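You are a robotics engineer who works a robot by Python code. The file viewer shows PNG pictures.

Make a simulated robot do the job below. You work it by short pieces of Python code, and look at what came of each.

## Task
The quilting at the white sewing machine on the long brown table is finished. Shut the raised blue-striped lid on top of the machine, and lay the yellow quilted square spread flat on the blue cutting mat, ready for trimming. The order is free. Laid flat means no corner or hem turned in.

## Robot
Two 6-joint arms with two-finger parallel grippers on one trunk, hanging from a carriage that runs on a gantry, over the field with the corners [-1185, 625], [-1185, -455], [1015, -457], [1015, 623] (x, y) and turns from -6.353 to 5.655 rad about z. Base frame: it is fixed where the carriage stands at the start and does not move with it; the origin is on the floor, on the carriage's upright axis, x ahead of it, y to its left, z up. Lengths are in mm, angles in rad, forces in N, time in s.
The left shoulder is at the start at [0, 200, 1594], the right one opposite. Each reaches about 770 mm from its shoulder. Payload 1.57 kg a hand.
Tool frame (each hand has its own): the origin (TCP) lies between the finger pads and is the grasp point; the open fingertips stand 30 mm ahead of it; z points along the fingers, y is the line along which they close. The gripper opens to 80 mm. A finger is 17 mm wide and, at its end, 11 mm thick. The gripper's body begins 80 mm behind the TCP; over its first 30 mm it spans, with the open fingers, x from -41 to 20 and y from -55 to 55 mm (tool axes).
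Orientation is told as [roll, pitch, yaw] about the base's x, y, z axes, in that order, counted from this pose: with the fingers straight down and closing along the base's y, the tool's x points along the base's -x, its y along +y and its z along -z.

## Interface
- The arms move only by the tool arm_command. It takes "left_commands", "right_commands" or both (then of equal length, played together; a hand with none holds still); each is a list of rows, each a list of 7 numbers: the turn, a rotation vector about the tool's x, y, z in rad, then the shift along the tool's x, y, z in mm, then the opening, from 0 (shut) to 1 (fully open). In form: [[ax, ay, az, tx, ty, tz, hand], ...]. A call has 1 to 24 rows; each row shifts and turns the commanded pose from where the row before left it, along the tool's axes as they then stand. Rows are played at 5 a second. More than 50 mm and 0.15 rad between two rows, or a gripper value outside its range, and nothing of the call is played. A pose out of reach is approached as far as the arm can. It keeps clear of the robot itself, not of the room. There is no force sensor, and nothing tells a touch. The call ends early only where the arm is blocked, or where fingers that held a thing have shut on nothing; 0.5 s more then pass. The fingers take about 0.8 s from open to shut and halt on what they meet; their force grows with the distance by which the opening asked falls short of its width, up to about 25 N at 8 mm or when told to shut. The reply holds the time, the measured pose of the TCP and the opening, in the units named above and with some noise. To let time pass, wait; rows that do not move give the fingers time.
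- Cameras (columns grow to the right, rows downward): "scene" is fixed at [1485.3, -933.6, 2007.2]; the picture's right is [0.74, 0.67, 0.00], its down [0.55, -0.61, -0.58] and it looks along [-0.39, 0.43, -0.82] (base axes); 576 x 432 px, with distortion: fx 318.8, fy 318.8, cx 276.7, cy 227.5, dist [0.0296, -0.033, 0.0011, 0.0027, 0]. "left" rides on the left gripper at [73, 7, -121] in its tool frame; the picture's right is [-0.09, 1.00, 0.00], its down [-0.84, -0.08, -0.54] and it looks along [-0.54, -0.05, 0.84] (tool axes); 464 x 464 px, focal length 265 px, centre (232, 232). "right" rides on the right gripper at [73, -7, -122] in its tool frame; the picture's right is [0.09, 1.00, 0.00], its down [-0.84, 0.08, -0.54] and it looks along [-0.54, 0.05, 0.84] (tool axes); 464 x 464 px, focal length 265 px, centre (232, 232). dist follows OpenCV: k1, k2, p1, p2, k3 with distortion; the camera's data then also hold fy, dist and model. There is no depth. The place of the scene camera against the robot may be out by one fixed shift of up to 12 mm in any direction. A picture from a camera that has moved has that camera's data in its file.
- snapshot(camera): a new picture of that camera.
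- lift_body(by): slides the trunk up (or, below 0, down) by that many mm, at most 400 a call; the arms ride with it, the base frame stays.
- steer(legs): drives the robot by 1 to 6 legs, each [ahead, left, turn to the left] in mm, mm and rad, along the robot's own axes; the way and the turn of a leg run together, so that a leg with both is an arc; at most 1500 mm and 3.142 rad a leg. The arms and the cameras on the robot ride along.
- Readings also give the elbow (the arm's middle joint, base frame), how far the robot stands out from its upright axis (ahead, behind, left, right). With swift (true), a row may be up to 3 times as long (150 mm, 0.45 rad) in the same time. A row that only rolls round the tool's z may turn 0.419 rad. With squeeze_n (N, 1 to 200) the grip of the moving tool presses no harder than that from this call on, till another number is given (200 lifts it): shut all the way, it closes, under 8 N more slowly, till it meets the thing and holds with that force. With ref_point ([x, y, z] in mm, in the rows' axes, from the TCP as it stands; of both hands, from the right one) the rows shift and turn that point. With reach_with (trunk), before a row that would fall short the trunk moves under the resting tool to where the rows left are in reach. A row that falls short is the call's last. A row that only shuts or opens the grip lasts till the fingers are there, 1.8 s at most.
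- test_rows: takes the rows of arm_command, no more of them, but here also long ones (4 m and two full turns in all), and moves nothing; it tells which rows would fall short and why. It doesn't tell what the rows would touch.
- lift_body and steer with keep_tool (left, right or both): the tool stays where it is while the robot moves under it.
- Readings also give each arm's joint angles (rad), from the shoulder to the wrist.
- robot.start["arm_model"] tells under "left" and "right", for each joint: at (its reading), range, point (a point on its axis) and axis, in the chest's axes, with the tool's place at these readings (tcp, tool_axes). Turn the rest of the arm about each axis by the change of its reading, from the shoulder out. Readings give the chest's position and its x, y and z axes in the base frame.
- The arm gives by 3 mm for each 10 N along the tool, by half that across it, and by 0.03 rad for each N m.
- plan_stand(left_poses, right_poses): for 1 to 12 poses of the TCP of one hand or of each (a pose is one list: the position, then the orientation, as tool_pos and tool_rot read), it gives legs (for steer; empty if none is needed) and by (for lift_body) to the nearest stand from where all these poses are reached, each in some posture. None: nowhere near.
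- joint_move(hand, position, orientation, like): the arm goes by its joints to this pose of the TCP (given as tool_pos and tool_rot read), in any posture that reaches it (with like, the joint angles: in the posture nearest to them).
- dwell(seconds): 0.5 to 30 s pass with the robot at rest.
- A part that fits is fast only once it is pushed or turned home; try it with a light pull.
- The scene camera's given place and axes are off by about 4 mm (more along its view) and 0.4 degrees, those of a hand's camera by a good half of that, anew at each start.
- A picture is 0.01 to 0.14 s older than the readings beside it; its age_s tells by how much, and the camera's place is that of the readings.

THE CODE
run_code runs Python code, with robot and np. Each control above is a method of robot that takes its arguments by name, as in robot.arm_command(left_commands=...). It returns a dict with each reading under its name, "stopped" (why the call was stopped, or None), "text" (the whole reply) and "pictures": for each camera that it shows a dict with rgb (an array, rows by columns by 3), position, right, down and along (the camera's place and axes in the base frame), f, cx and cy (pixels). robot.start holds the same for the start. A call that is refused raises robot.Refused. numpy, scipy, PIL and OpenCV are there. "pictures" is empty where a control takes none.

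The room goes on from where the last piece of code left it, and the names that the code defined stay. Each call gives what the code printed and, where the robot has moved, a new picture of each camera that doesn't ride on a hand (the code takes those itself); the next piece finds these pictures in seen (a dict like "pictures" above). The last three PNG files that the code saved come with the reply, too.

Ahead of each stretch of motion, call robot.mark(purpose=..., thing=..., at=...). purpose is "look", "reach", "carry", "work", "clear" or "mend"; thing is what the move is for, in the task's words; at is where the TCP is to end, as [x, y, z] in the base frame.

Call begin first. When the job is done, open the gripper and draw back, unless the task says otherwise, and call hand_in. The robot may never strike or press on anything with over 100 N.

Request:
begin()

```text
The code runs in /workdir/runs/start0.
t: 0.0
left_tool_pos: [388.6, 245.1, 998.7]
left_tool_rot: [-0.001, 0.004, -0.001]
left_finger_gap: 80.2
left_joint angles: [0.115, 0.796, 0.0, 0.04, 0.0, -0.84, -0.115]
left_elbow: [238.1, 228.3, 1404.6]
right_tool_pos: [384.3, -99.0, 999.8]
right_tool_rot: [0.001, -0.001, 0.0]
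right_finger_gap: 79.9
right_joint angles: [-0.255, 0.714, 0.0, 0.246, 0.0, -0.96, 0.255]
right_elbow: [215.6, -143.4, 1389.0]
trunk travel left (down, up): [-594.0, 42.0]
robot x, y, heading: [-0.9, 0.7, 0.006]
stands out: [433.0, 94.0, 300.0, 277.0]
chest position: [-0.1, 0.5, 1594.2]
chest axes: [[1.0, 0.0, 0.0], [0.0, 1.0, 0.0], [0.0, 0.0, 1.0]]
at 0 s; pictures: scene
```

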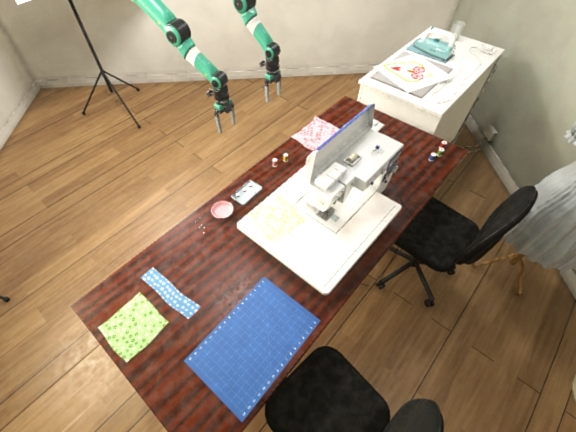

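```python
import numpy as np, cv2
from PIL import Image
print(robot.start.keys())
print(robot.start['text'])
print(robot.start['arm_model'])
P={}
for c in ['scene','left','right']:
    r=robot.snapshot(camera=c)
    p=r['pictures'][c]; P[c]=p
    print(c,{k:v for k,v in p.items() if k!='rgb'})
def save(p,name,s=2,crop=None):
    im=p['rgb'] if isinstance(p,dict) else p
    if crop: im=im[crop[1]:crop[3],crop[0]:crop[2]]
    im=cv2.resize(np.asarray(im,dtype=np.uint8),None,fx=s,fy=s,interpolation=cv2.INTER_CUBIC)
    Image.fromarray(im).save(name)
save(P['scene'],'s.png',5,(220,85,430,305))
save(P['left'],'l.png');save(P['right'],'r.png')
```

```text
dict_keys(['stopped', 'text', 't', 'left_tool_pos', 'left_tool_rot', 'left_finger_gap', 'left_joint angles', 'left_elbow', 'right_tool_pos', 'right_tool_rot', 'right_finger_gap', 'right_joint angles', 'right_elbow', 'trunk travel left (down, up)', 'robot x, y, heading', 'stands out', 'chest position', 'chest axes', 'pictures', 'arm_model'])
t: 0.0
left_tool_pos: [388.6, 245.1, 998.7]
left_tool_rot: [-0.001, 0.004, -0.001]
left_finger_gap: 80.2
left_joint angles: [0.115, 0.796, 0.0, 0.04, 0.0, -0.84, -0.115]
left_elbow: [238.1, 228.3, 1404.6]
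right_tool_pos: [384.3, -99.0, 999.8]
right_tool_rot: [0.001, -0.001, 0.0]
right_finger_gap: 79.9
right_joint angles: [-0.255, 0.714, 0.0, 0.246, 0.0, -0.96, 0.255]
right_elbow: [215.6, -143.4, 1389.0]
trunk travel left (down, up): [-594.0, 42.0]
robot x, y, heading: [-0.9, 0.7, 0.006]
stands out: [433.0, 94.0, 300.0, 277.0]
chest position: [-0.1, 0.5, 1594.2]
chest axes: [[1.0, 0.0, 0.0], [0.0, 1.0, 0.0], [0.0, 0.0, 1.0]]
{'left': {'at': [0.11554, 0.79622, 0.0, 0.03997, 0.0, -0.83881, -0.11554], 'range': [[-1.8675, 1.8675], [-1.15192, 2.16421], [0.0, 0.0], [0.03491, 2.56563], [-2.86234, 2.86234], [-0.95993, 2.00713], [-3.00197, 3.00197]], 'point': [[0.0, 199.6, 95.2], [0.0, 199.6, 0.0], [64.5, 207.1, -63.5], [238.3, 227.2, -187.9], [271.5, 231.1, -263.2], [389.3, 244.8, -370.3], [389.1, 244.8, -440.3]], 'axis': [[0.0, 0.0, 1.0], [0.1153, -0.9933, 0.0], [0.0, 0.0, 0.0], [0.1153, -0.9933, 0.0], [-0.7371, -0.0856, 0.6703], [0.1153, -0.9933, 0.0], [0.0027, 0.0003, 1.0]], 'slides': [False, False, False, False, False, False, False], 'tcp': [388.7, 244.7, -595.3], 'tool_axes': [[-1.0, 0.0, 0.0027], [0.0, 1.0, -0.0003], [-0.0027, -0.0003, -1.0]]}, 'right': {'at': [-0.25429, 0.71436, 0.0, 0.24574, -0.00017, -0.95993, 0.25447], 'range': [[-1.8675, 1.8675], [-1.15192, 2.16421], [0.0, 0.0], [0.03491, 2.56563], [-2.86234, 2.86234], [-0.95993, 2.00713], [-3.00197, 3.00197]], 'point': [[0.0, -199.6, 95.2], [0.0, -199.6, 0.0], [57.6, -184.6, -68.6], [216.5, -143.3, -206.9], [257.6, -132.6, -277.5], [384.4, -99.7, -369.1], [384.4, -99.7, -439.1]], 'axis': [[0.0, 0.0, -1.0], [0.2516, -0.9678, 0.0], [0.0, 0.0, 0.0], [0.2516, -0.9678, 0.0], [0.7929, 0.2061, -0.5734], [0.2516, -0.9678, 0.0001], [0.0002, 0.0, -1.0]], 'slides': [False, False, False, False, False, False, False], 'tcp': [384.4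, -99.7, -594.1], 'tool_axes': [[-1.0, 0.0, -0.0002], [0.0, 1.0, 0.0], [0.0002, 0.0, -1.0]]}}
scene {'position': array([1485.3, -933.6, 2007.2]), 'right': array([0.7414, 0.6711, 0.    ]), 'down': array([ 0.5477, -0.6051, -0.5779]), 'along': array([-0.3878,  0.4284, -0.8161]), 'f': 318.8, 'cx': 276.7, 'cy': 227.5, 'fy': 318.8, 'dist': array([ 0.0296, -0.033 ,  0.0011,  0.0027,  0.    ]), 'model': 'radial', 'age_s': 0.051}
left {'position': array([ 317.9,  251.4, 1119.7]), 'right': array([ 9.260e-02,  9.957e-01, -3.000e-04]), 'down': array([ 0.8378, -0.0778,  0.5404]), 'along': array([ 0.5381, -0.0503, -0.8414]), 'f': 264.7, 'cx': 232.0, 'cy': 232.0, 'age_s': 0.024}
right {'position': array([ 312.2, -105.5, 1121.6]), 'right': array([-0.0904,  0.9959,  0.0014]), 'down': array([0.8367, 0.0753, 0.5424]), 'along': array([ 0.54  ,  0.0502, -0.8401]), 'f': 264.7, 'cx': 232.0, 'cy': 232.0, 'age_s': 0.042}
at 0 s; pictures: s.png, l.png, r.png
```

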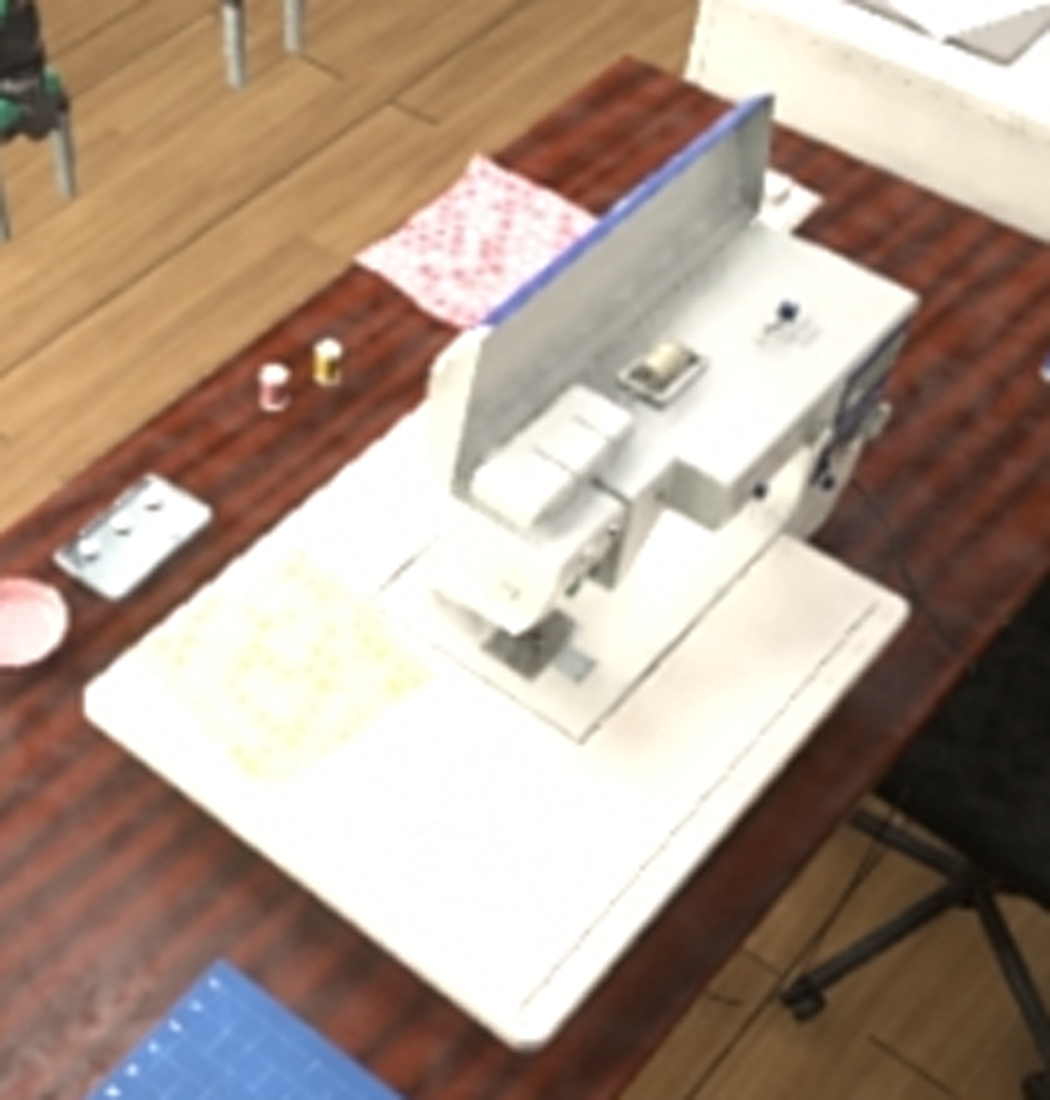

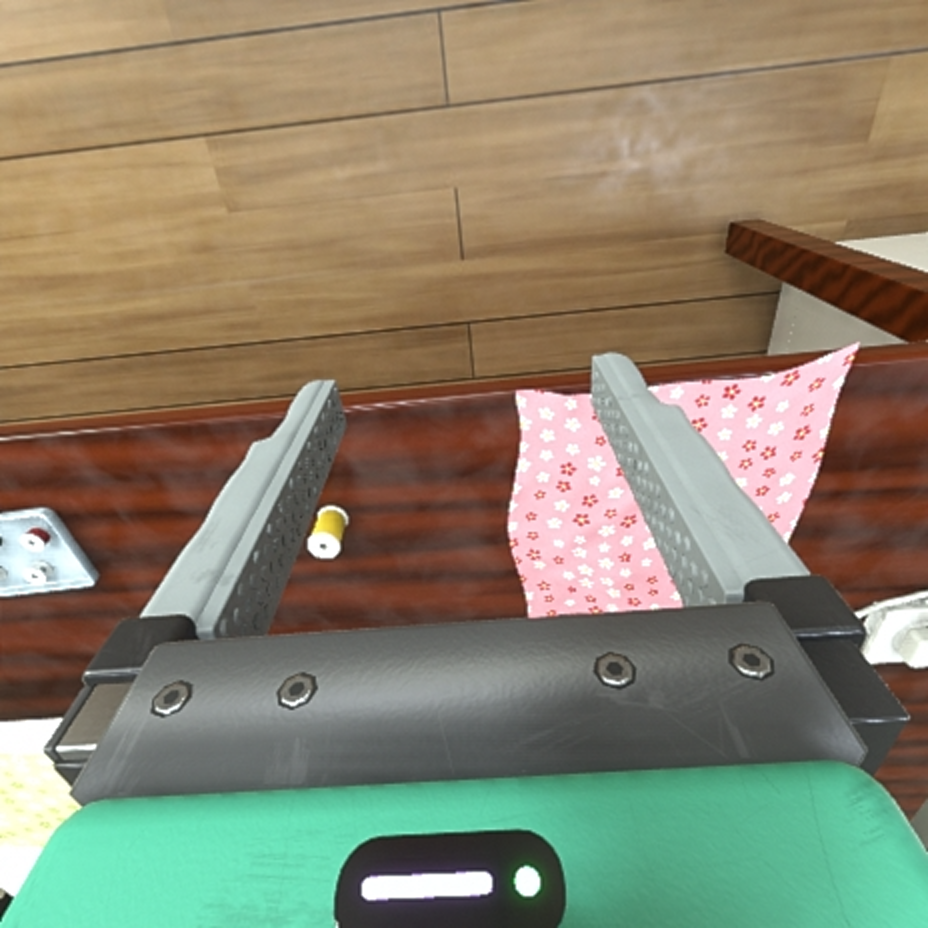

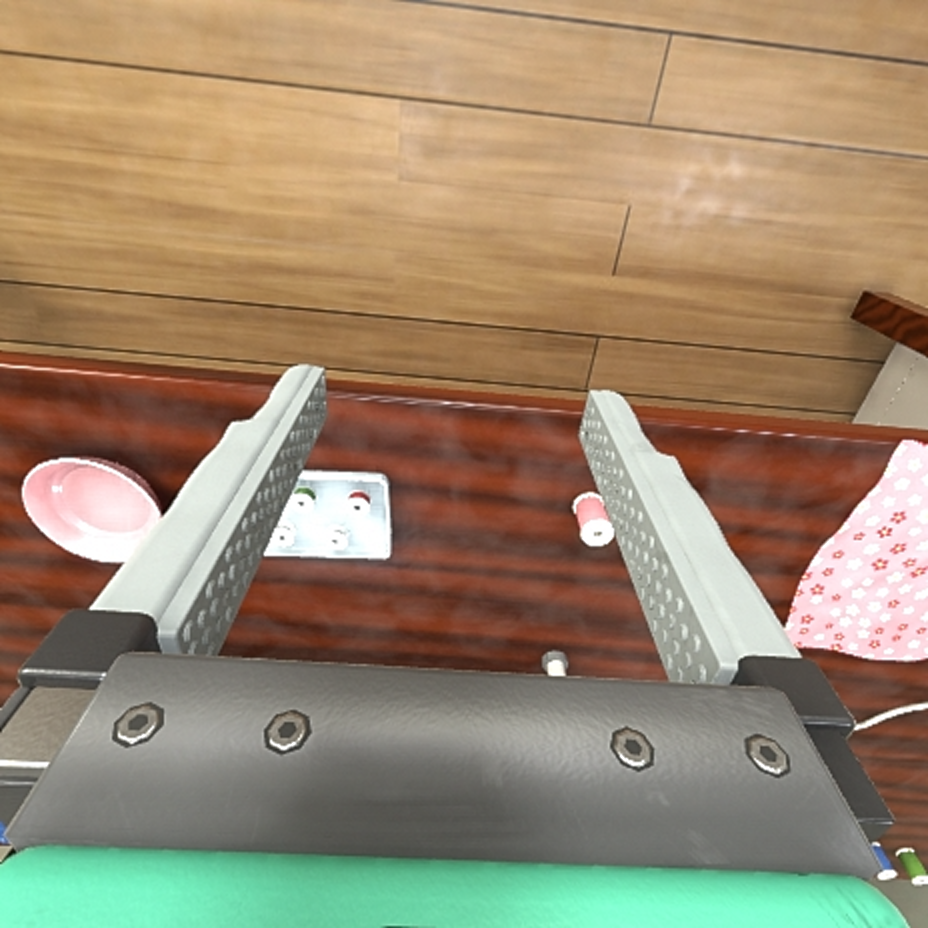

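```python
from scipy.spatial.transform import Rotation as Rot, Slerp
def ray(p,u,v):
    if 'dist' in p:
        K=np.array([[p['f'],0,p['cx']],[0,p['fy'],p['cy']],[0,0,1]])
        x,y=cv2.undistortPoints(np.array([[[u,v]]],float),K,np.array(p['dist']))[0,0]
    else:
        x,y=(u-p['cx'])/p['f'],(v-p['cy'])/p['f']
    d=p['along']+x*p['right']+y*p['down']
    return np.array(p['position'],float),d/np.linalg.norm(d)
def onz(p,u,v,z):
    o,d=ray(p,u,v); return o+d*(z-o[2])/d[2]
def tri(*obs):
    A=np.zeros((3,3));b=np.zeros(3);rs=[ray(*o) for o in obs]
    for o,d in rs:
        M=np.eye(3)-np.outer(d,d);A+=M;b+=M@o
    x=np.linalg.solve(A,b)
    return x.round(1),[round(float(np.linalg.norm(np.cross(x-o,d))),1) for o,d in rs]
def proj(p,X):
    d=np.array(X,float)-p['position'];x,y=d@p['right']/(d@p['along']),d@p['down']/(d@p['along'])
    if 'dist' in p:
        k1,k2,p1,p2,k3=p['dist'];r2=x*x+y*y;k=1+k1*r2+k2*r2*r2
        x,y=x*k+2*p1*x*y+p2*(r2+2*x*x),y*k+p1*(r2+2*y*y)+2*p2*x*y
    return np.array([p['cx']+p['f']*x,p['cy']+p['f']*y])
def Z(u,v,s=2,o=(0,0)): return (o[0]+(u+.5)/s-.5,o[1]+(v+.5)/s-.5)
S=P['scene'];L0=P['left'];R0=P['right']
sc=lambda u,v:Z(u,v,5,(220,85))
print('ysp',tri((L0,*Z(323,546)),(S,*sc(328,347))))
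print('psp',tri((R0,*Z(597,533)),(S,*sc(273,373))))
print('pink',tri((L0,*Z(516,391)),(R0,*Z(902,440)),(S,*sc(357,260))))
print('pinkLR',tri((L0,*Z(516,391)),(R0,*Z(902,440))))
print('pink2',tri((L0,*Z(859,343)),(S,*sc(478,153))))
print('tray',tri((L0,*Z(98,582)),(R0,*Z(390,557)),(S,*sc(213,513))))
print('bob',tri((L0,*Z(32,540)),(R0,*Z(358,502))))
# average scene frames
acc=[robot.snapshot(camera='scene')['pictures']['scene']['rgb'].astype(float) for i in range(8)]
SA=np.mean(acc,0); 
save(SA.astype(np.uint8),'s.png',2)
g=(np.clip((SA-150)/105,0,1)**2*255).astype(np.uint8)
save(g,'s2.png',6,(230,150,410,300))
save(SA.astype(np.uint8),'s3.png',8,(295,95,415,235))
```

```text
ysp (array([601.3, 109.4, 787.7]), [2.7, 2.7])
psp (array([586.3,  33.5, 788.1]), [4.8, 4.8])
pink (array([497.6, 277.8, 745.8]), [4.6, 3.7, 7.1])
pinkLR (array([497.1, 275. , 742.8]), [1.9, 1.9])
pink2 (array([480.8, 532.4, 750.8]), [8.4, 8.4])
tray (array([ 657.1, -137.9,  752.8]), [3.2, 5.5, 4.4])
bob (array([ 599.7, -172.9,  748.9]), [0.5, 0.5])
at 0 s; pictures: s.png, s2.png, s3.png
```

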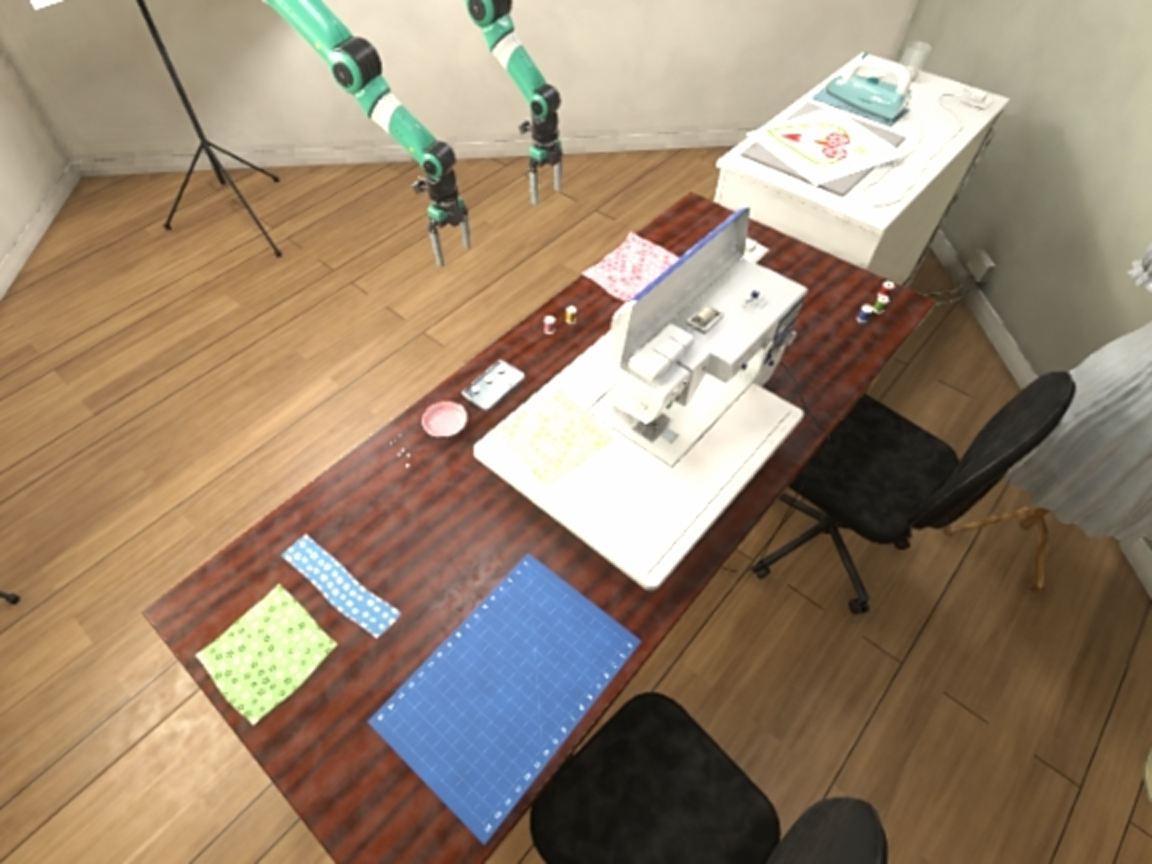

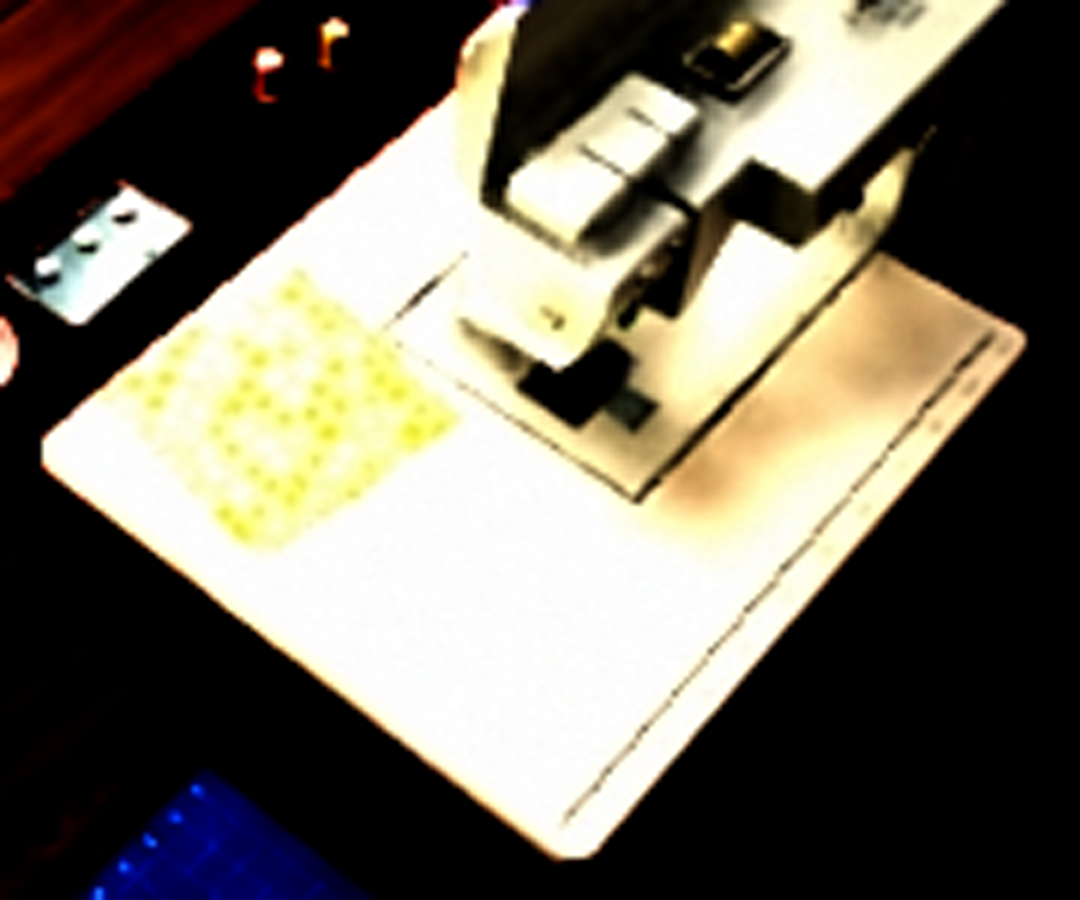

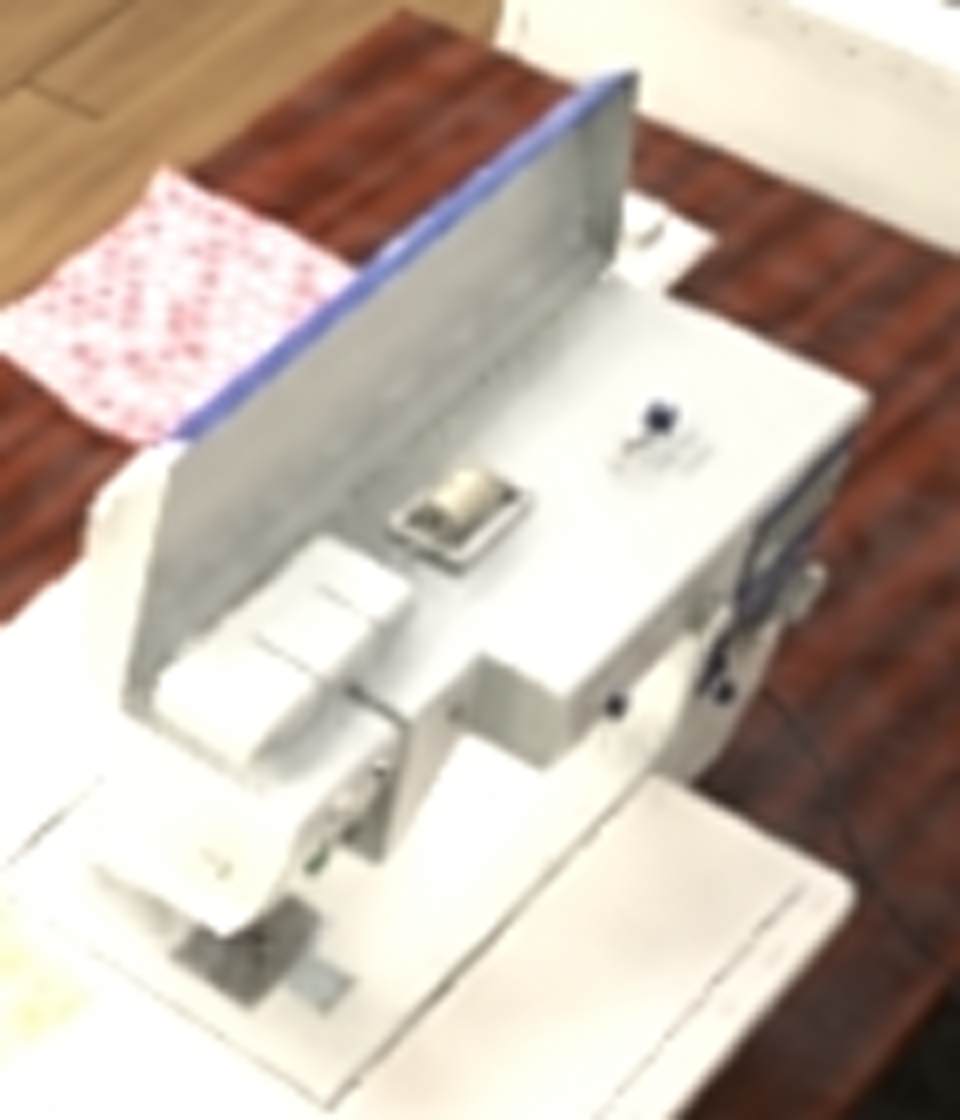

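```python
np.set_printoptions(suppress=True,precision=3,linewidth=160)
for n,uv in dict(m1=(529,554),m2=(641,641),m3=(485,844),m4=(368,721),t1=(144,612),t2=(692,193),t3=(935,300),bowl=(444,420),b1=(400,612),b2=(377,638),b3=(305,535)).items():
    print(n,onz(S,*Z(*uv),742).round())
s2=lambda u,v:Z(u,v,6,(230,150))
for z in (800,820,840):
    print(z)
    for n,uv in dict(c1=(300,268),c2=(463,418),c3=(256,556),c4=(112,385),e1=(30,452),e2=(575,872),e3=(1035,335),bed1=(637,499),bed2=(385,335),bed3=(878,252)).items():
        print(' ',n,onz(S,*s2(*uv),z).round())
    print(' edgeL',onz(L0,*Z(0,720),z).round(),onz(L0,*Z(55,718),z).round(),'clothL',onz(L0,*Z(20,755),z).round())
print('foot',onz(R0,*Z(555,660),742))
s3=lambda u,v:Z(u,v,8,(295,95))
for z in (1000,1020,1040,1060):
    print(z,[onz(S,*s3(*uv),z).round() for uv in [(128,708),(610,272),(870,398),(565,697)]])
for z in (1160,1180,1200,1220):
    print(z,[onz(S,*s3(*uv),z).round() for uv in [(183,445),(637,72)]])
save(L0,'l.png',6,(0,330,120,464))
```

```text
m1 [1021. -502.  742.]
m2 [1320. -491.  742.]
m3 [1337. -945.  742.]
m4 [1034. -954.  742.]
t1 [  520. -1132.   742.]
t2 [496. 859. 742.]
t3 [1332.  884.  742.]
bowl [ 604. -375.  742.]
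b1 [ 914. -777.  742.]
b2 [ 922. -843.  742.]
b3 [ 618. -803.  742.]
800
  c1 [ 785. -139.  800.]
  c2 [ 985. -169.  800.]
  c3 [ 951. -374.  800.]
  c4 [ 756. -332.  800.]
  e1 [ 756. -421.  800.]
  e2 [1280. -415.  800.]
  e3 [1274.  205.  800.]
  bed1 [1132. -140.  800.]
  bed2 [ 885. -146.  800.]
  bed3 [1132.  198.  800.]
 edgeL [ 792. -278.  800.] [ 794. -219.  800.] clothL [ 858. -294.  800.]
820
  c1 [ 797. -152.  820.]
  c2 [ 993. -182.  820.]
  c3 [ 960. -383.  820.]
  c4 [ 769. -341.  820.]
  e1 [ 768. -429.  820.]
  e2 [1283. -423.  820.]
  e3 [1277.  186.  820.]
  bed1 [1138. -154.  820.]
  bed2 [ 895. -159.  820.]
  bed3 [1138.  179.  820.]
 edgeL [ 763. -245.  820.] [ 764. -190.  820.] clothL [ 824. -260.  820.]
840
  c1 [ 809. -165.  840.]
  c2 [1001. -195.  840.]
  c3 [ 969. -392.  840.]
  c4 [ 781. -351.  840.]
  e1 [ 780. -438.  840.]
  e2 [1287. -432.  840.]
  e3 [1281.  168.  840.]
  bed1 [1143. -167.  840.]
  bed2 [ 905. -172.  840.]
  bed3 [1144.  160.  840.]
 edgeL [ 733. -212.  840.] [ 735. -161.  840.] clothL [ 790. -226.  840.]
foot [806.926  41.847 742.   ]
1000 [array([ 958., -134., 1000.]), array([ 949.,  349., 1000.]), array([1126.,  351., 1000.]), array([1126.,   29., 1000.])]
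1020 [array([ 968., -150., 1020.]), array([ 959.,  324., 1020.]), array([1133.,  326., 1020.]), array([1133.,    9., 1020.])]
1040 [array([ 978., -166., 1040.]), array([ 970.,  298., 1040.]), array([1140.,  300., 1040.]), array([1140.,  -10., 1040.])]
1060 [array([ 989., -182., 1060.]), array([ 981.,  273., 1060.]), array([1147.,  275., 1060.]), array([1148.,  -29., 1060.])]
1160 [array([ 952., -106., 1160.]), array([ 950.,  304., 1160.])]
1180 [array([ 964., -126., 1180.]), array([ 962.,  275., 1180.])]
1200 [array([ 977., -145., 1200.]), array([ 975.,  246., 1200.])]
1220 [array([ 989., -165., 1220.]), array([ 988.,  217., 1220.])]
at 0 s; pictures: l.png
```

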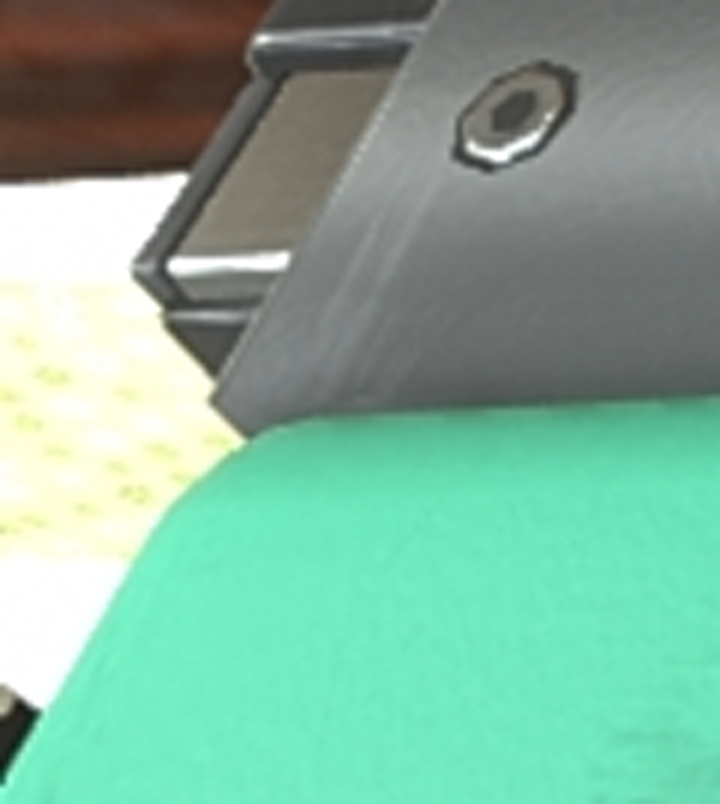

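```python
from scipy.optimize import least_squares
AM=robot.start['arm_model']; RB=np.diag([-1.,1,-1])
def RM(rpy): return Rot.from_euler('xyz',rpy).as_matrix()@RB
def RPY(R): return Rot.from_matrix(R@RB).as_euler('xyz')
def rz(a): return Rot.from_euler('z',a).as_matrix()
def ry(a): return Rot.from_euler('y',a).as_matrix()
def rx(a): return Rot.from_euler('x',a).as_matrix()
def fk(h,q):
    m=AM[h];p=np.array(m['tcp'],float);R=np.array(m['tool_axes'],float).T
    for i in range(6,-1,-1):
        a=np.array(m['axis'][i],float)
        if not a.any(): continue
        Q=Rot.from_rotvec(a/np.linalg.norm(a)*(q[i]-m['at'][i])).as_matrix();c=np.array(m['point'][i])
        p=c+Q@(p-c);R=Q@R
    return p,R
IDX=[0,1,3,4,5,6]
def ik(h,p,R,stand,q0):
    x,y,hd,cz=stand;Q=rz(hd);pl=Q.T@(np.array(p)-[x,y,cz]);Rl=Q.T@R
    rg=np.array(AM[h]['range'])[IDX]
    def f(v):
        q=np.zeros(7);q[IDX]=v;a,B=fk(h,q)
        return np.r_[a-pl,300*Rot.from_matrix(B@Rl.T).as_rotvec()]
    s=least_squares(f,np.clip(np.array(q0)[IDX],rg[:,0]+1e-3,rg[:,1]-1e-3),bounds=(rg[:,0],rg[:,1]))
    q=np.zeros(7);q[IDX]=s.x
    return q,np.linalg.norm(s.fun)
# orientation: heading, forward tilt, side lean (+ = fingers point to the left), roll about fingers
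def ORI(hd,tilt,lean,yaw): return rz(hd)@ry(-tilt)@rx(lean)@rz(yaw)@RB
def tcp(tip,R): return np.array(tip,float)-30*R[:,2]
hd=-0.15
for stand in [(665,-230,hd,1594),(700,-235,hd,1594),(700,-235,hd,1560),(730,-240,hd,1510)]:
    print(stand)
    q=[0,0,0,1,0,-.5,0]
    for tip,t in [((880,20,1160),1.0),((940,20,1160),1.0),((1050,20,1150),.85),((1110,20,1060),.7)]:
        R=ORI(0,t,0,0);q,e=ik('left',tcp(tip,R),R,stand,q);print('  lid',q,round(e,1))
    for h,tip,s in [('left',(823,-181,820),-1),('right',(802,-321,820),1)]:
        q=[-.5,0,0,1,0,-.5,0]
        for dz,t,l in [(0,0,.15),(40,0,.15),(100,.25,.15),(190,.5,.15)]:
            R=ORI(hd,t,s*l,s*np.pi/2);q,e=ik(h,tcp(np.array(tip)+[0,0,dz],R),R,stand,q);print('  ',h,dz,q,round(e,1))
```

```text
(665, -230, -0.15, 1594)
  lid [-0.912 -1.115  0.     2.233 -1.175 -0.921  1.736] 0.0
  lid [-0.864 -0.991  0.     2.204 -1.174 -0.96   1.64 ] 48.4
  lid [ 0.452 -0.334  0.     2.117  0.273 -0.96  -0.359] 4.9
  lid [ 0.357 -0.039  0.     1.604  0.172 -0.882 -0.269] 0.0
   left 0 [-0.544  0.21   0.     0.252  0.33  -0.398 -1.327] 7.7
   left 40 [-0.541 -0.057  0.     0.925  0.18  -0.798 -1.151] 0.0
   left 100 [-0.802 -0.348  0.     1.463 -0.097 -0.835 -0.733] 0.0
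   left 190 [-1.149 -0.563  0.     1.865 -0.448 -0.96  -0.273] 13.3
   right 0 [-0.556  0.212  0.     0.251  0.327 -0.398 -1.312] 8.1
   right 40 [-0.553 -0.052  0.     0.919  0.179 -0.796 -1.138] 0.0
   right 100 [-0.815 -0.343  0.     1.459 -0.102 -0.838 -0.717] 0.0
   right 190 [-1.152 -0.557  0.     1.86  -0.448 -0.96  -0.27 ] 14.2
(700, -235, -0.15, 1594)
  lid [-0.554 -1.152  0.     2.186 -1.332 -0.608  1.712] 9.7
  lid [-0.947 -1.09   0.     2.212 -1.194 -0.96   1.763] 20.9
  lid [ 0.555 -0.442  0.     2.189  0.365 -0.96  -0.488] 4.6
  lid [ 0.411 -0.148  0.     1.714  0.215 -0.895 -0.337] 0.0
   left 0 [-0.669  0.119  0.     0.346  0.314 -0.389 -1.189] 0.0
   left 40 [-0.669 -0.153  0.     1.021  0.167 -0.782 -1.016] 0.0
   left 100 [-1.052 -0.409  0.     1.498 -0.187 -0.842 -0.43 ] 0.0
   left 190 [-1.32  -0.61   0.     1.865 -0.48  -0.96  -0.088] 31.1
   right 0 [-0.679  0.135  0.     0.316  0.324 -0.374 -1.189] 0.0
   right 40 [-0.679 -0.149  0.     1.017  0.166 -0.781 -1.004] 0.0
   right 100 [-1.061 -0.403  0.     1.495 -0.189 -0.846 -0.421] 0.0
   right 190 [-1.321 -0.605  0.     1.861 -0.481 -0.96  -0.087] 31.7
(700, -235, -0.15, 1560)
  lid [-0.504 -1.152  0.     2.321 -1.153 -0.634  1.466] 27.8
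  lid [-0.906 -1.152  0.     2.358 -1.149 -0.96   1.652] 22.9
  lid [ 0.505 -0.474  0.     2.287  0.304 -0.96  -0.404] 21.4
  lid [ 0.401 -0.173  0.     1.837  0.193 -0.96  -0.301] 10.9
   left 0 [-0.669 -0.131  0.     0.962  0.174 -0.745 -1.025] 0.0
   left 40 [-0.669 -0.25   0.     1.299  0.144 -0.96  -0.979] 0.1
   left 100 [-1.043 -0.472  0.     1.69  -0.165 -0.96  -0.47 ] 2.8
   left 190 [-1.199 -0.683  0.     2.023 -0.412 -0.96  -0.262] 41.5
   right 0 [-0.679 -0.127  0.     0.958  0.172 -0.744 -1.014] 0.0
   right 40 [-0.679 -0.246  0.     1.296  0.142 -0.96  -0.968] 0.1
   right 100 [-1.05  -0.467  0.     1.685 -0.167 -0.96  -0.462] 3.3
   right 190 [-1.202 -0.678  0.     2.019 -0.412 -0.96  -0.26 ] 42.3
(730, -240, -0.15, 1510)
  lid [-0.313 -1.152  0.     2.56  -0.77  -0.68   0.936] 71.2
  lid [-0.728 -1.152  0.     2.566 -0.989 -0.96   1.317] 32.0
  lid [ 0.518 -0.62   0.     2.488  0.286 -0.96  -0.388] 44.1
  lid [ 0.428 -0.321  0.     2.059  0.199 -0.96  -0.312] 39.1
   left 0 [-0.823 -0.339  0.     1.409  0.124 -0.96  -0.813] 1.5
   left 40 [-0.87  -0.44   0.     1.58   0.107 -0.96  -0.75 ] 27.5
   left 100 [-1.159 -0.63   0.     1.904 -0.169 -0.96  -0.365] 32.7
   left 190 [-1.089 -0.835  0.     2.26  -0.291 -0.96  -0.45 ] 70.1
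   right 0 [-0.839 -0.333  0.     1.405  0.122 -0.96  -0.796] 1.6
   right 40 [-0.883 -0.433  0.     1.575  0.105 -0.96  -0.736] 27.7
   right 100 [-1.168 -0.622  0.     1.898 -0.172 -0.96  -0.355] 33.7
   right 190 [-1.102 -0.827  0.     2.254 -0.296 -0.96  -0.436] 71.4
at 0 s; pictures: none, as the robot has not moved
```

```python
from scipy.interpolate import PchipInterpolator
from scipy.spatial.transform import RotationSpline
def read(n=4):
    rs=[robot.snapshot(camera='scene') for i in range(n)]
    return rs
r=robot.snapshot(camera='scene');print(r.keys())
ST={'r':robot.start};GR={'left':1.,'right':1.}
def cur(h):
    r=ST['r'];return np.array(r[h+'_tool_pos'],float),RM(r[h+'_tool_rot'])
def stand():
    r=ST['r'];c=r['chest position'];return (c[0],c[1],r['robot x, y, heading'][2],c[2])
def path(h,wps,n,ease=True,ts=None,start=None):
    """wps: list of (tcp,R,grip); returns n poses"""
    p0,R0_=start if start else cur(h)
    ps=np.array([p0]+[w[0] for w in wps]);Rs=Rot.from_matrix([R0_]+[w[1] for w in wps]);gs=[GR[h]]+[w[2] for w in wps]
    if ts is None:
        d=[max(np.linalg.norm(ps[i+1]-ps[i])/50,(Rs[i+1]*Rs[i].inv()).magnitude()/.15,1e-3) for i in range(len(wps))]
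        ts=np.r_[0,np.cumsum(d)]/sum(d)
    else: ts=np.r_[0,ts]
    u=np.arange(1,n+1)/n
    if ease: u=.5*u+.5*(3*u*u-2*u**3)
    u=np.clip(u,0,ts[-1])
    PP=PchipInterpolator(ts,ps)(u);RR=Slerp(ts,Rs)(u).as_matrix();G=np.interp(u,ts,gs)
    return list(zip(PP,RR,G))
def rows(h,poses):
    p,R=cur(h);out=[]
    for q,Q,g in poses:
        out.append([float(x) for x in np.r_[Rot.from_matrix(R.T@Q).as_rotvec(),R.T@(q-p),g]]);p,R=q,Q
    return out
def check(h,poses,st=None,q=None,verbose=False):
    q=ST['r'][h+'_joint angles'] if q is None else q;es=[]
    for p,R,g in poses:
        q,e=ik(h,p,R,st or stand(),q);es.append(round(float(e),1))
        if verbose: print('   ',p.round(),q.round(2),round(e,1))
    print(h,'ik err',es,'q end',q.round(2));return q
def args(**kw):
    a={h+'_commands':rows(h,v) for h,v in kw.items()}
    for k,v in a.items():
        v=np.array(v);print(k,len(v),'max rot %.3f shift %.1f'%(np.linalg.norm(v[:,:3],axis=1).max(),np.linalg.norm(v[:,3:6],axis=1).max()))
    return a
def show(r):
    print('stopped:',r['stopped'],'t',r['t'],'base',r['robot x, y, heading'],'chest',r['chest position'])
    for h in ('left','right'):
        R=RM(r[h+'_tool_rot'])
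        print(h,r[h+'_tool_pos'],r[h+'_tool_rot'],'gap',r[h+'_finger_gap'],'tip',(np.array(r[h+'_tool_pos'])+30*R[:,2]).round(1),'q',r[h+'_joint angles'])
def go(extra={},**kw):
    r=robot.arm_command(**args(**kw),**extra);ST['r']=r
    for h,v in kw.items(): GR[h]=float(v[-1][2])
    show(r);return r
def snap(c): return robot.snapshot(camera=c)['pictures'][c]
Rl=ORI(0,1.1,0,0);Rr=ORI(0,.35,.15,np.pi/2)
pl=path('left',[(tcp((290,210,1170),Rl),Rl,0.)],14)
pr=path('right',[(tcp((260,-85,965),ORI(0,.28,.08,.78)),ORI(0,.28,.08,.78),.85),(tcp((130,-72,945),Rr),Rr,.7)],14)
check('left',pl,verbose=True);check('right',pr,verbose=True)
print(robot.test_rows(**args(left=pl,right=pr))['text'])
```

```text
dict_keys(['stopped', 'text', 'taken', 'pictures'])
    [ 383.  244. 1007.] [ 0.11  0.8   0.    0.03  0.01 -0.81 -0.12] 13.9
    [ 376.  242. 1017.] [ 0.11  0.79  0.    0.03  0.02 -0.77 -0.13] 33.4
    [ 368.  239. 1029.] [ 0.11  0.78  0.    0.03  0.04 -0.72 -0.15] 56.5
    [ 358.  237. 1043.] [ 0.12  0.77  0.    0.03  0.07 -0.66 -0.18] 82.1
    [ 348.  234. 1059.] [ 0.13  0.75  0.    0.03  0.12 -0.56 -0.23] 109.3
    [ 337.  231. 1075.] [ 0.15  0.71  0.    0.03  0.24 -0.44 -0.37] 136.7
    [ 326.  228. 1091.] [ 0.2   0.62  0.    0.03  0.79 -0.25 -0.96] 161.8
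    [ 315.  224. 1108.] [ 0.27  0.44  0.    0.03  2.33 -0.39 -2.56] 179.3
    [ 304.  221. 1124.] [ 0.29  0.32  0.    0.03  2.64 -0.69 -2.9 ] 187.0
    [ 294.  218. 1139.] [ 0.3   0.24  0.    0.03  2.73 -0.9  -3.  ] 189.6
    [ 284.  216. 1153.] [ 0.3   0.23  0.    0.03  2.74 -0.96 -3.  ] 191.0
    [ 276.  213. 1165.] [-0.12 -0.62  0.    2.15  2.86  0.56 -2.84] 19.6
    [ 269.  212. 1176.] [-0.11 -0.66  0.    2.16  2.86  0.46 -2.84] 15.4
    [ 263.  210. 1184.] [-0.09 -0.69  0.    2.17  2.86  0.39 -2.84] 12.5
left ik err [13.9, 33.4, 56.5, 82.1, 109.3, 136.7, 161.8, 179.3, 187.0, 189.6, 191.0, 19.6, 15.4, 12.5] q end [-0.09 -0.69  0.    2.17  2.86  0.39 -2.84]
    [ 373.  -98. 1000.] [-0.26  0.68  0.    0.29 -0.01 -0.96  0.21] 10.5
    [359. -97. 999.] [-0.28  0.61  0.    0.38 -0.02 -0.96  0.15] 22.5
    [342. -95. 999.] [-0.31  0.5   0.    0.54 -0.04 -0.96  0.08] 34.8
    [322. -93. 998.] [-0.33  0.28  0.    0.86 -0.05 -0.96 -0.01] 41.8
    [301. -92. 997.] [-0.36  0.09  0.    1.13 -0.05 -0.96 -0.11] 39.6
    [278. -90. 996.] [-0.4  -0.05  0.    1.31 -0.06 -0.96 -0.21] 31.6
    [255. -88. 994.] [-0.44 -0.15  0.    1.44 -0.06 -0.96 -0.3 ] 20.5
    [231. -86. 992.] [-0.51 -0.23  0.    1.52 -0.08 -0.96 -0.38] 13.8
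    [208. -84. 989.] [-0.58 -0.29  0.    1.57 -0.11 -0.96 -0.43] 7.1
    [186. -82. 986.] [-0.68 -0.34  0.    1.61 -0.14 -0.96 -0.45] 0.6
    [165. -80. 982.] [-0.78 -0.38  0.    1.62 -0.18 -0.93 -0.44] 0.0
    [147. -79. 978.] [-0.9  -0.42  0.    1.62 -0.23 -0.9  -0.41] 0.0
    [132. -77. 975.] [-1.02 -0.44  0.    1.62 -0.28 -0.89 -0.36] 0.0
    [120. -76. 973.] [-1.12 -0.45  0.    1.61 -0.32 -0.89 -0.3 ] 0.0
right ik err [10.5, 22.5, 34.8, 41.8, 39.6, 31.6, 20.5, 13.8, 7.1, 0.6, 0.0, 0.0, 0.0, 0.0] q end [-1.12 -0.45  0.    1.61 -0.32 -0.89 -0.3 ]
left_commands 14 max rot 0.098 shift 20.1
right_commands 14 max rot 0.146 shift 23.8
left hand would fall short: row 1, 2, 3, 4, 5, 6, 7, 8, 9, 10, 11, 12, 13, 14 (row 1: joint 3 at its end (1 is at the shoulder); short by 10.0 mm and 0.052 rad; another posture of the arm reaches the last pose; with reach_with the robot looks for a place from which the rows are in reach)
right hand would fall short: row 1, 2, 3, 4, 5, 6, 7, 8, 9, 10, 11, 12, 14 (row 1: joint 3 at its end (1 is at the shoulder); short by 7.0 mm and 0.035 rad; another posture of the arm reaches the last pose; with reach_with the robot looks for a place from which the rows are in reach)
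at 0 s; pictures: scene
```

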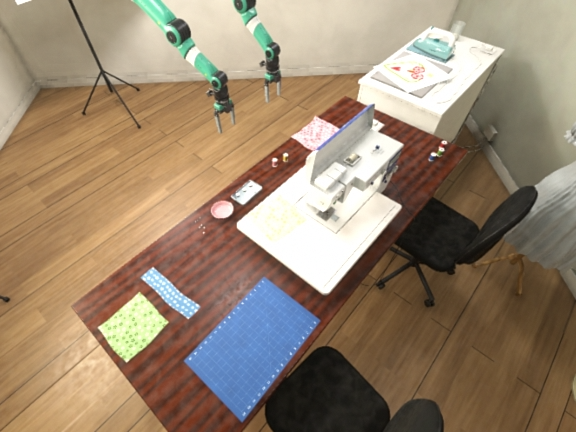

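```python
def fkw(h,q,st=None):
    x,y,hd,cz=st or stand();Q=rz(hd);p,R=fk(h,q);return Q@p+[x,y,cz],Q@R
def stand():
    r=ST['r'];c=r['chest position'];return (c[0],c[1],HD[0],c[2])
HD=[0.0]
def jpath(h,p,R,g,n,seed=None):
    q0=np.array(ST['r'][h+'_joint angles']);q1,e=ik(h,p,R,stand(),seed if seed is not None else [0,-.3,0,1.5,0,-.7,0]);print(h,'target q',q1.round(2),round(e,1))
    u=np.arange(1,n+1)/n;u=.5*u+.5*(3*u*u-2*u**3)
    return [(*fkw(h,q0+(q1-q0)*s),GR[h]+(g-GR[h])*s) for s in u]
Rl=ORI(0,.95,0,0);Rr=ORI(0,.35,.15,np.pi/2)
pl=jpath('left',tcp((290,200,1165),Rl),Rl,0.,15)
pr=jpath('right',tcp((130,-72,940),Rr),Rr,.7,15,seed=[-1.1,-.45,0,1.6,-.3,-.9,-.3])
for a,b in zip(pl,pr): print(a[0].round(),b[0].round())
print(robot.test_rows(**args(left=pl,right=pr))['text'])
```

```text
left target q [-0.   -0.64  0.    2.28 -0.   -0.69  0.  ] 0.0
right target q [-1.12 -0.44  0.    1.58 -0.32 -0.86 -0.31] 0.0
[392. 244. 991.] [375. -90. 991.]
[395. 241. 981.] [363. -79. 981.]
[396. 239. 973.] [347. -68. 969.]
[395. 236. 968.] [328. -57. 958.]
[392. 232. 966.] [306. -48. 947.]
[385. 228. 969.] [282. -41. 939.]
[376. 223. 979.] [257. -37. 933.]
[363. 219. 994.] [232. -36. 930.]
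[ 349.  215. 1015.] [208. -38. 930.]
[ 333.  211. 1041.] [186. -43. 933.]
[ 317.  208. 1071.] [166. -50. 938.]
[ 301.  205. 1102.] [150. -57. 945.]
[ 287.  203. 1132.] [137. -64. 953.]
[ 275.  201. 1160.] [127. -71. 961.]
[ 266.  200. 1182.] [120. -76. 968.]
left_commands 15 max rot 0.080 shift 34.8
right_commands 15 max rot 0.136 shift 26.3
left hand would fall short: row 5, 6, 7, 8, 9, 10, 11, 12, 13, 14, 15 (row 5: joint 3 at its end (1 is at the shoulder); short by 5.0 mm and 0.07 rad; another posture of the arm reaches the last pose; with reach_with the robot looks for a place from which the rows are in reach)
right hand would fall short: row 4, 5, 6, 7, 8, 9, 10, 11, 12, 13, 14, 15 (row 4: joint 3 at its end (1 is at the shoulder); short by 12.0 mm and 0.052 rad; another posture of the arm reaches the last pose; with reach_with the robot looks for a place from which the rows are in reach)
at 0 s; pictures: scene
```

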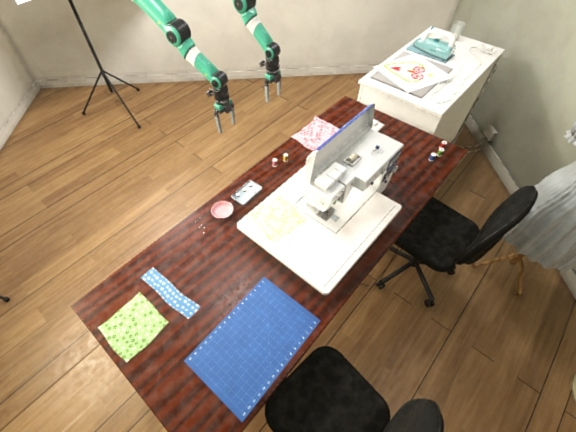

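```python
fl=lambda v:[float(x) for x in v]
p=tcp((290,200,1165),Rl)
robot.mark(purpose='reach',thing='blue-striped lid',at=fl(p))
r=robot.joint_move(hand='left',position=fl(p),orientation=fl(RPY(Rl)),like=[0,-.64,0,2.28,0,-.69,0]);ST['r']=r;show(r)
p=tcp((130,-72,940),Rr)
robot.mark(purpose='reach',thing='yellow quilted square',at=fl(p))
r=robot.joint_move(hand='right',position=fl(p),orientation=fl(RPY(Rr)),like=[-1.12,-.44,0,1.58,-.32,-.86,-.31]);ST['r']=r;show(r)
print(r['text'])
L1=snap('left');R1=snap('right');save(L1,'l.png');save(R1,'r.png')
```

```text
stopped: None t 3.8 base [-0.9, 0.7, 0.006] chest [-0.1, 0.5, 1594.3]
left [265.1, 199.6, 1183.4] [-0.002, -0.948, 0.005] gap 80.2 tip [ 289.5  199.7 1165.9] q [-0.005, -0.639, 0.0, 2.278, -0.009, -0.691, 0.012]
right [384.3, -99.0, 999.8] [0.001, -0.001, 0.0] gap 79.9 tip [384.3 -99.  969.8] q [-0.255, 0.712, 0.0, 0.25, 0.0, -0.962, 0.255]
stopped: None t 6.5 base [-0.9, 0.7, 0.006] chest [-0.1, 0.5, 1594.1]
left [265.2, 199.6, 1183.1] [0.0, -0.949, 0.003] gap 80.2 tip [ 289.6  199.7 1165.6] q [-0.005, -0.639, 0.0, 2.278, -0.009, -0.689, 0.012]
right [120.8, -76.9, 967.8] [-0.353, -0.14, 1.621] gap 79.9 tip [131.  -72.5 939.9] q [-1.114, -0.443, 0.0, 1.581, -0.316, -0.867, -0.312]
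t: 6.5
left_tool_pos: [265.2, 199.6, 1183.1]
left_tool_rot: [0.0, -0.949, 0.003]
left_finger_gap: 80.2
left_joint angles: [-0.005, -0.639, 0.0, 2.278, -0.009, -0.689, 0.012]
left_elbow: [-156.2, 202.5, 1330.1]
right_tool_pos: [120.8, -76.9, 967.8]
right_tool_rot: [-0.353, -0.14, 1.621]
right_finger_gap: 79.9
right_joint angles: [-1.114, -0.443, 0.0, 1.581, -0.316, -0.867, -0.312]
right_elbow: [-43.8, -288.8, 1305.9]
trunk travel left (down, up): [-594.0, 42.0]
robot x, y, heading: [-0.9, 0.7, 0.006]
stands out: [303.0, 210.0, 263.0, 361.0]
chest position: [-0.1, 0.5, 1594.1]
chest axes: [[1.0, 0.0, 0.0], [0.0, 1.0, -0.0001], [0.0, 0.0001, 1.0]]
at 7 s; pictures: scene, l.png, r.png
```

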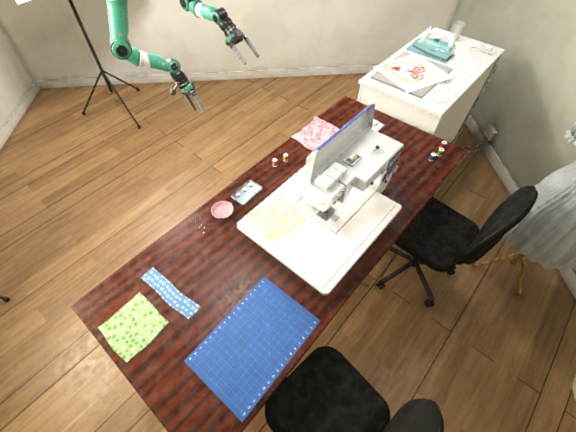

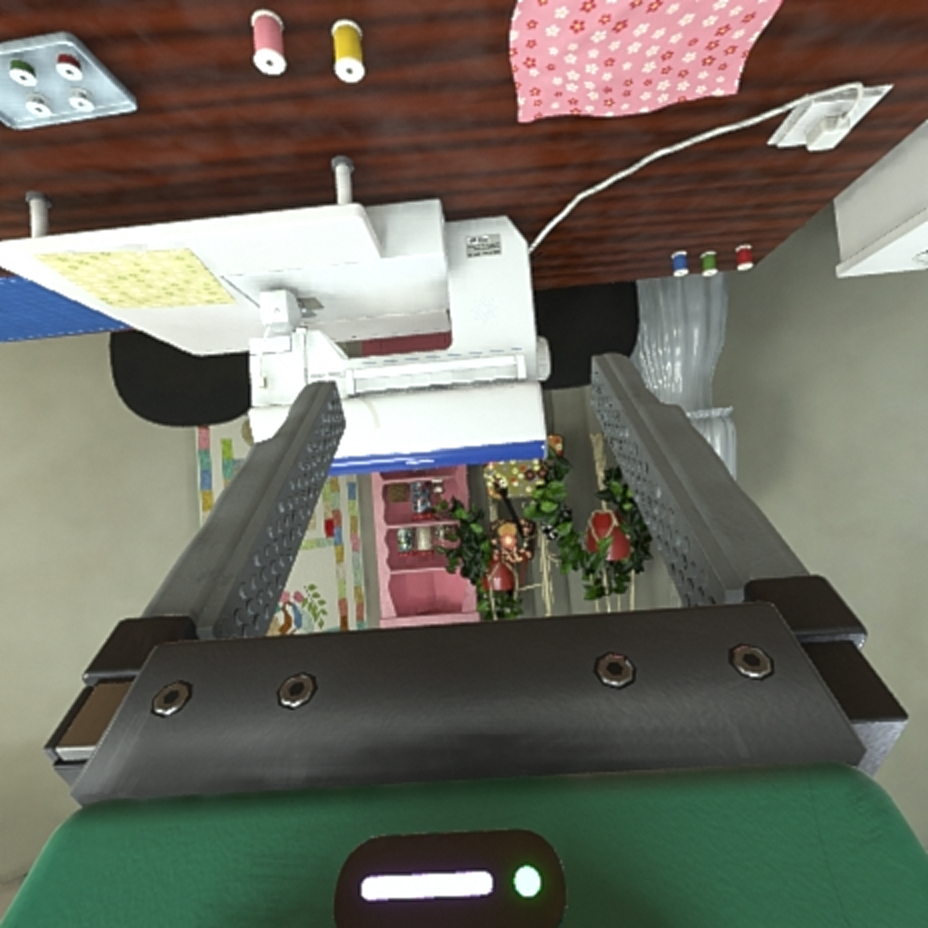

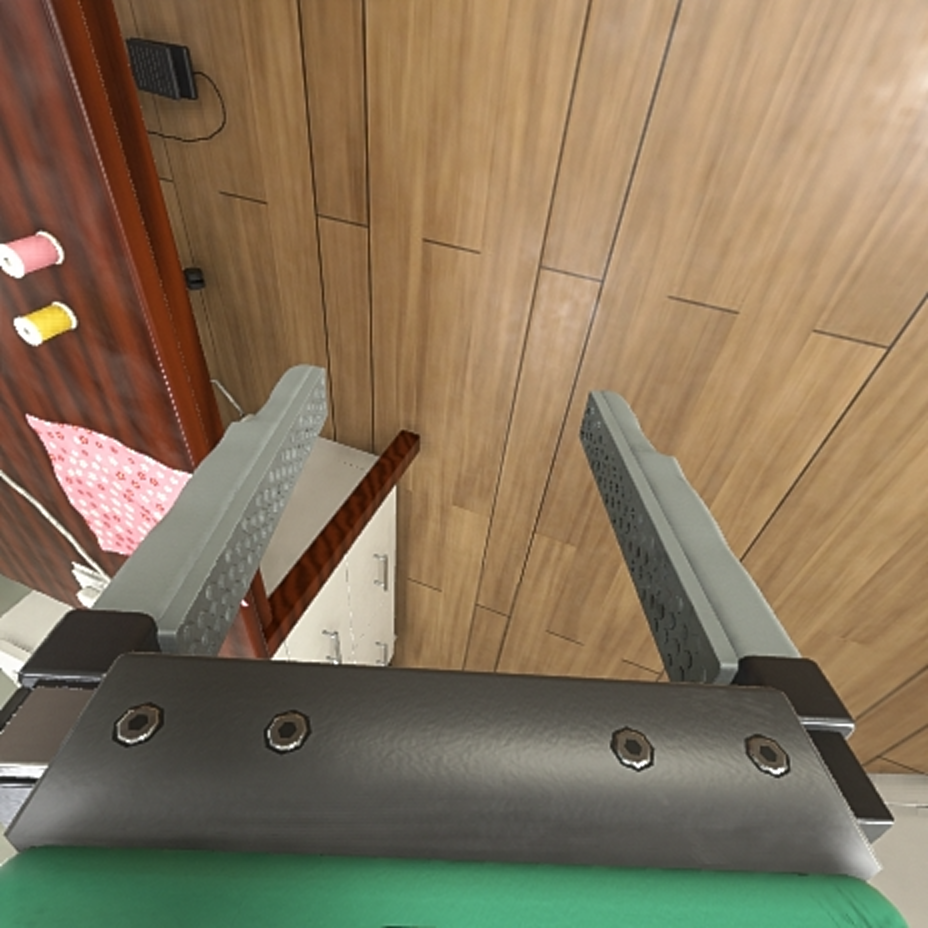

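```python
def avg(c,n=5):
    ps=[snap(c) for i in range(n)];p=dict(ps[-1]);p['rgb']=np.mean([q['rgb'].astype(float) for q in ps],0).round().astype(np.uint8)
    for k in ('position','right','down','along'): p[k]=np.mean([q[k] for q in ps],0)
    return p
L1=avg('left')
save(L1,'l.png',6,(110,90,290,245));save(L1,'l2.png',8,(0,90,135,185))
print('lid top R',tri((L1,*Z(546,458)),(S,*s3(637,72))))
print('hinge R',tri((L1,*Z(538,380)),(S,*s3(610,272))))
print('c1',tri((L1,*Z(188,249)),(S,*s2(300,268))))
print('c2',tri((L1,*Z(236,303)),(S,*s2(463,418))))
print('c3',tri((L1,*Z(113,306)),(S,*s2(256,556))))
print('c4',tri((L1,*Z(31,254)),(S,*s2(112,385))))
print('ysp',tri((L1,*Z(349,70)),(L0,*Z(323,546)),(R1,*Z(27,331))),tri((L1,*Z(349,70)),(S,*sc(328,347))))
print('foot',tri((L1,*Z(342,163)),(R0,*Z(555,660))))
```

```text
lid top R (array([ 950.6,  298.7, 1155.8]), [6.7, 6.7])
hinge R (array([ 967.2,  298.9, 1030.1]), [7.5, 7.5])
c1 (array([ 806.9, -171. ,  841.2]), [5.3, 5.3])
c2 (array([1000.9, -201.3,  843.1]), [4.8, 4.8])
c3 (array([ 967.3, -396. ,  841.3]), [4.0, 4.0])
c4 (array([ 776.7, -359.7,  843.3]), [8.8, 8.8])
ysp (array([603.4, 103.9, 786.7]), [1.2, 3.5, 3.1]) (array([603.1, 106.2, 789.5]), [3.8, 3.8])
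foot (array([804.6,  41.2, 743.4]), [0.3, 0.3])
at 7 s; pictures: l.png, l2.png
```

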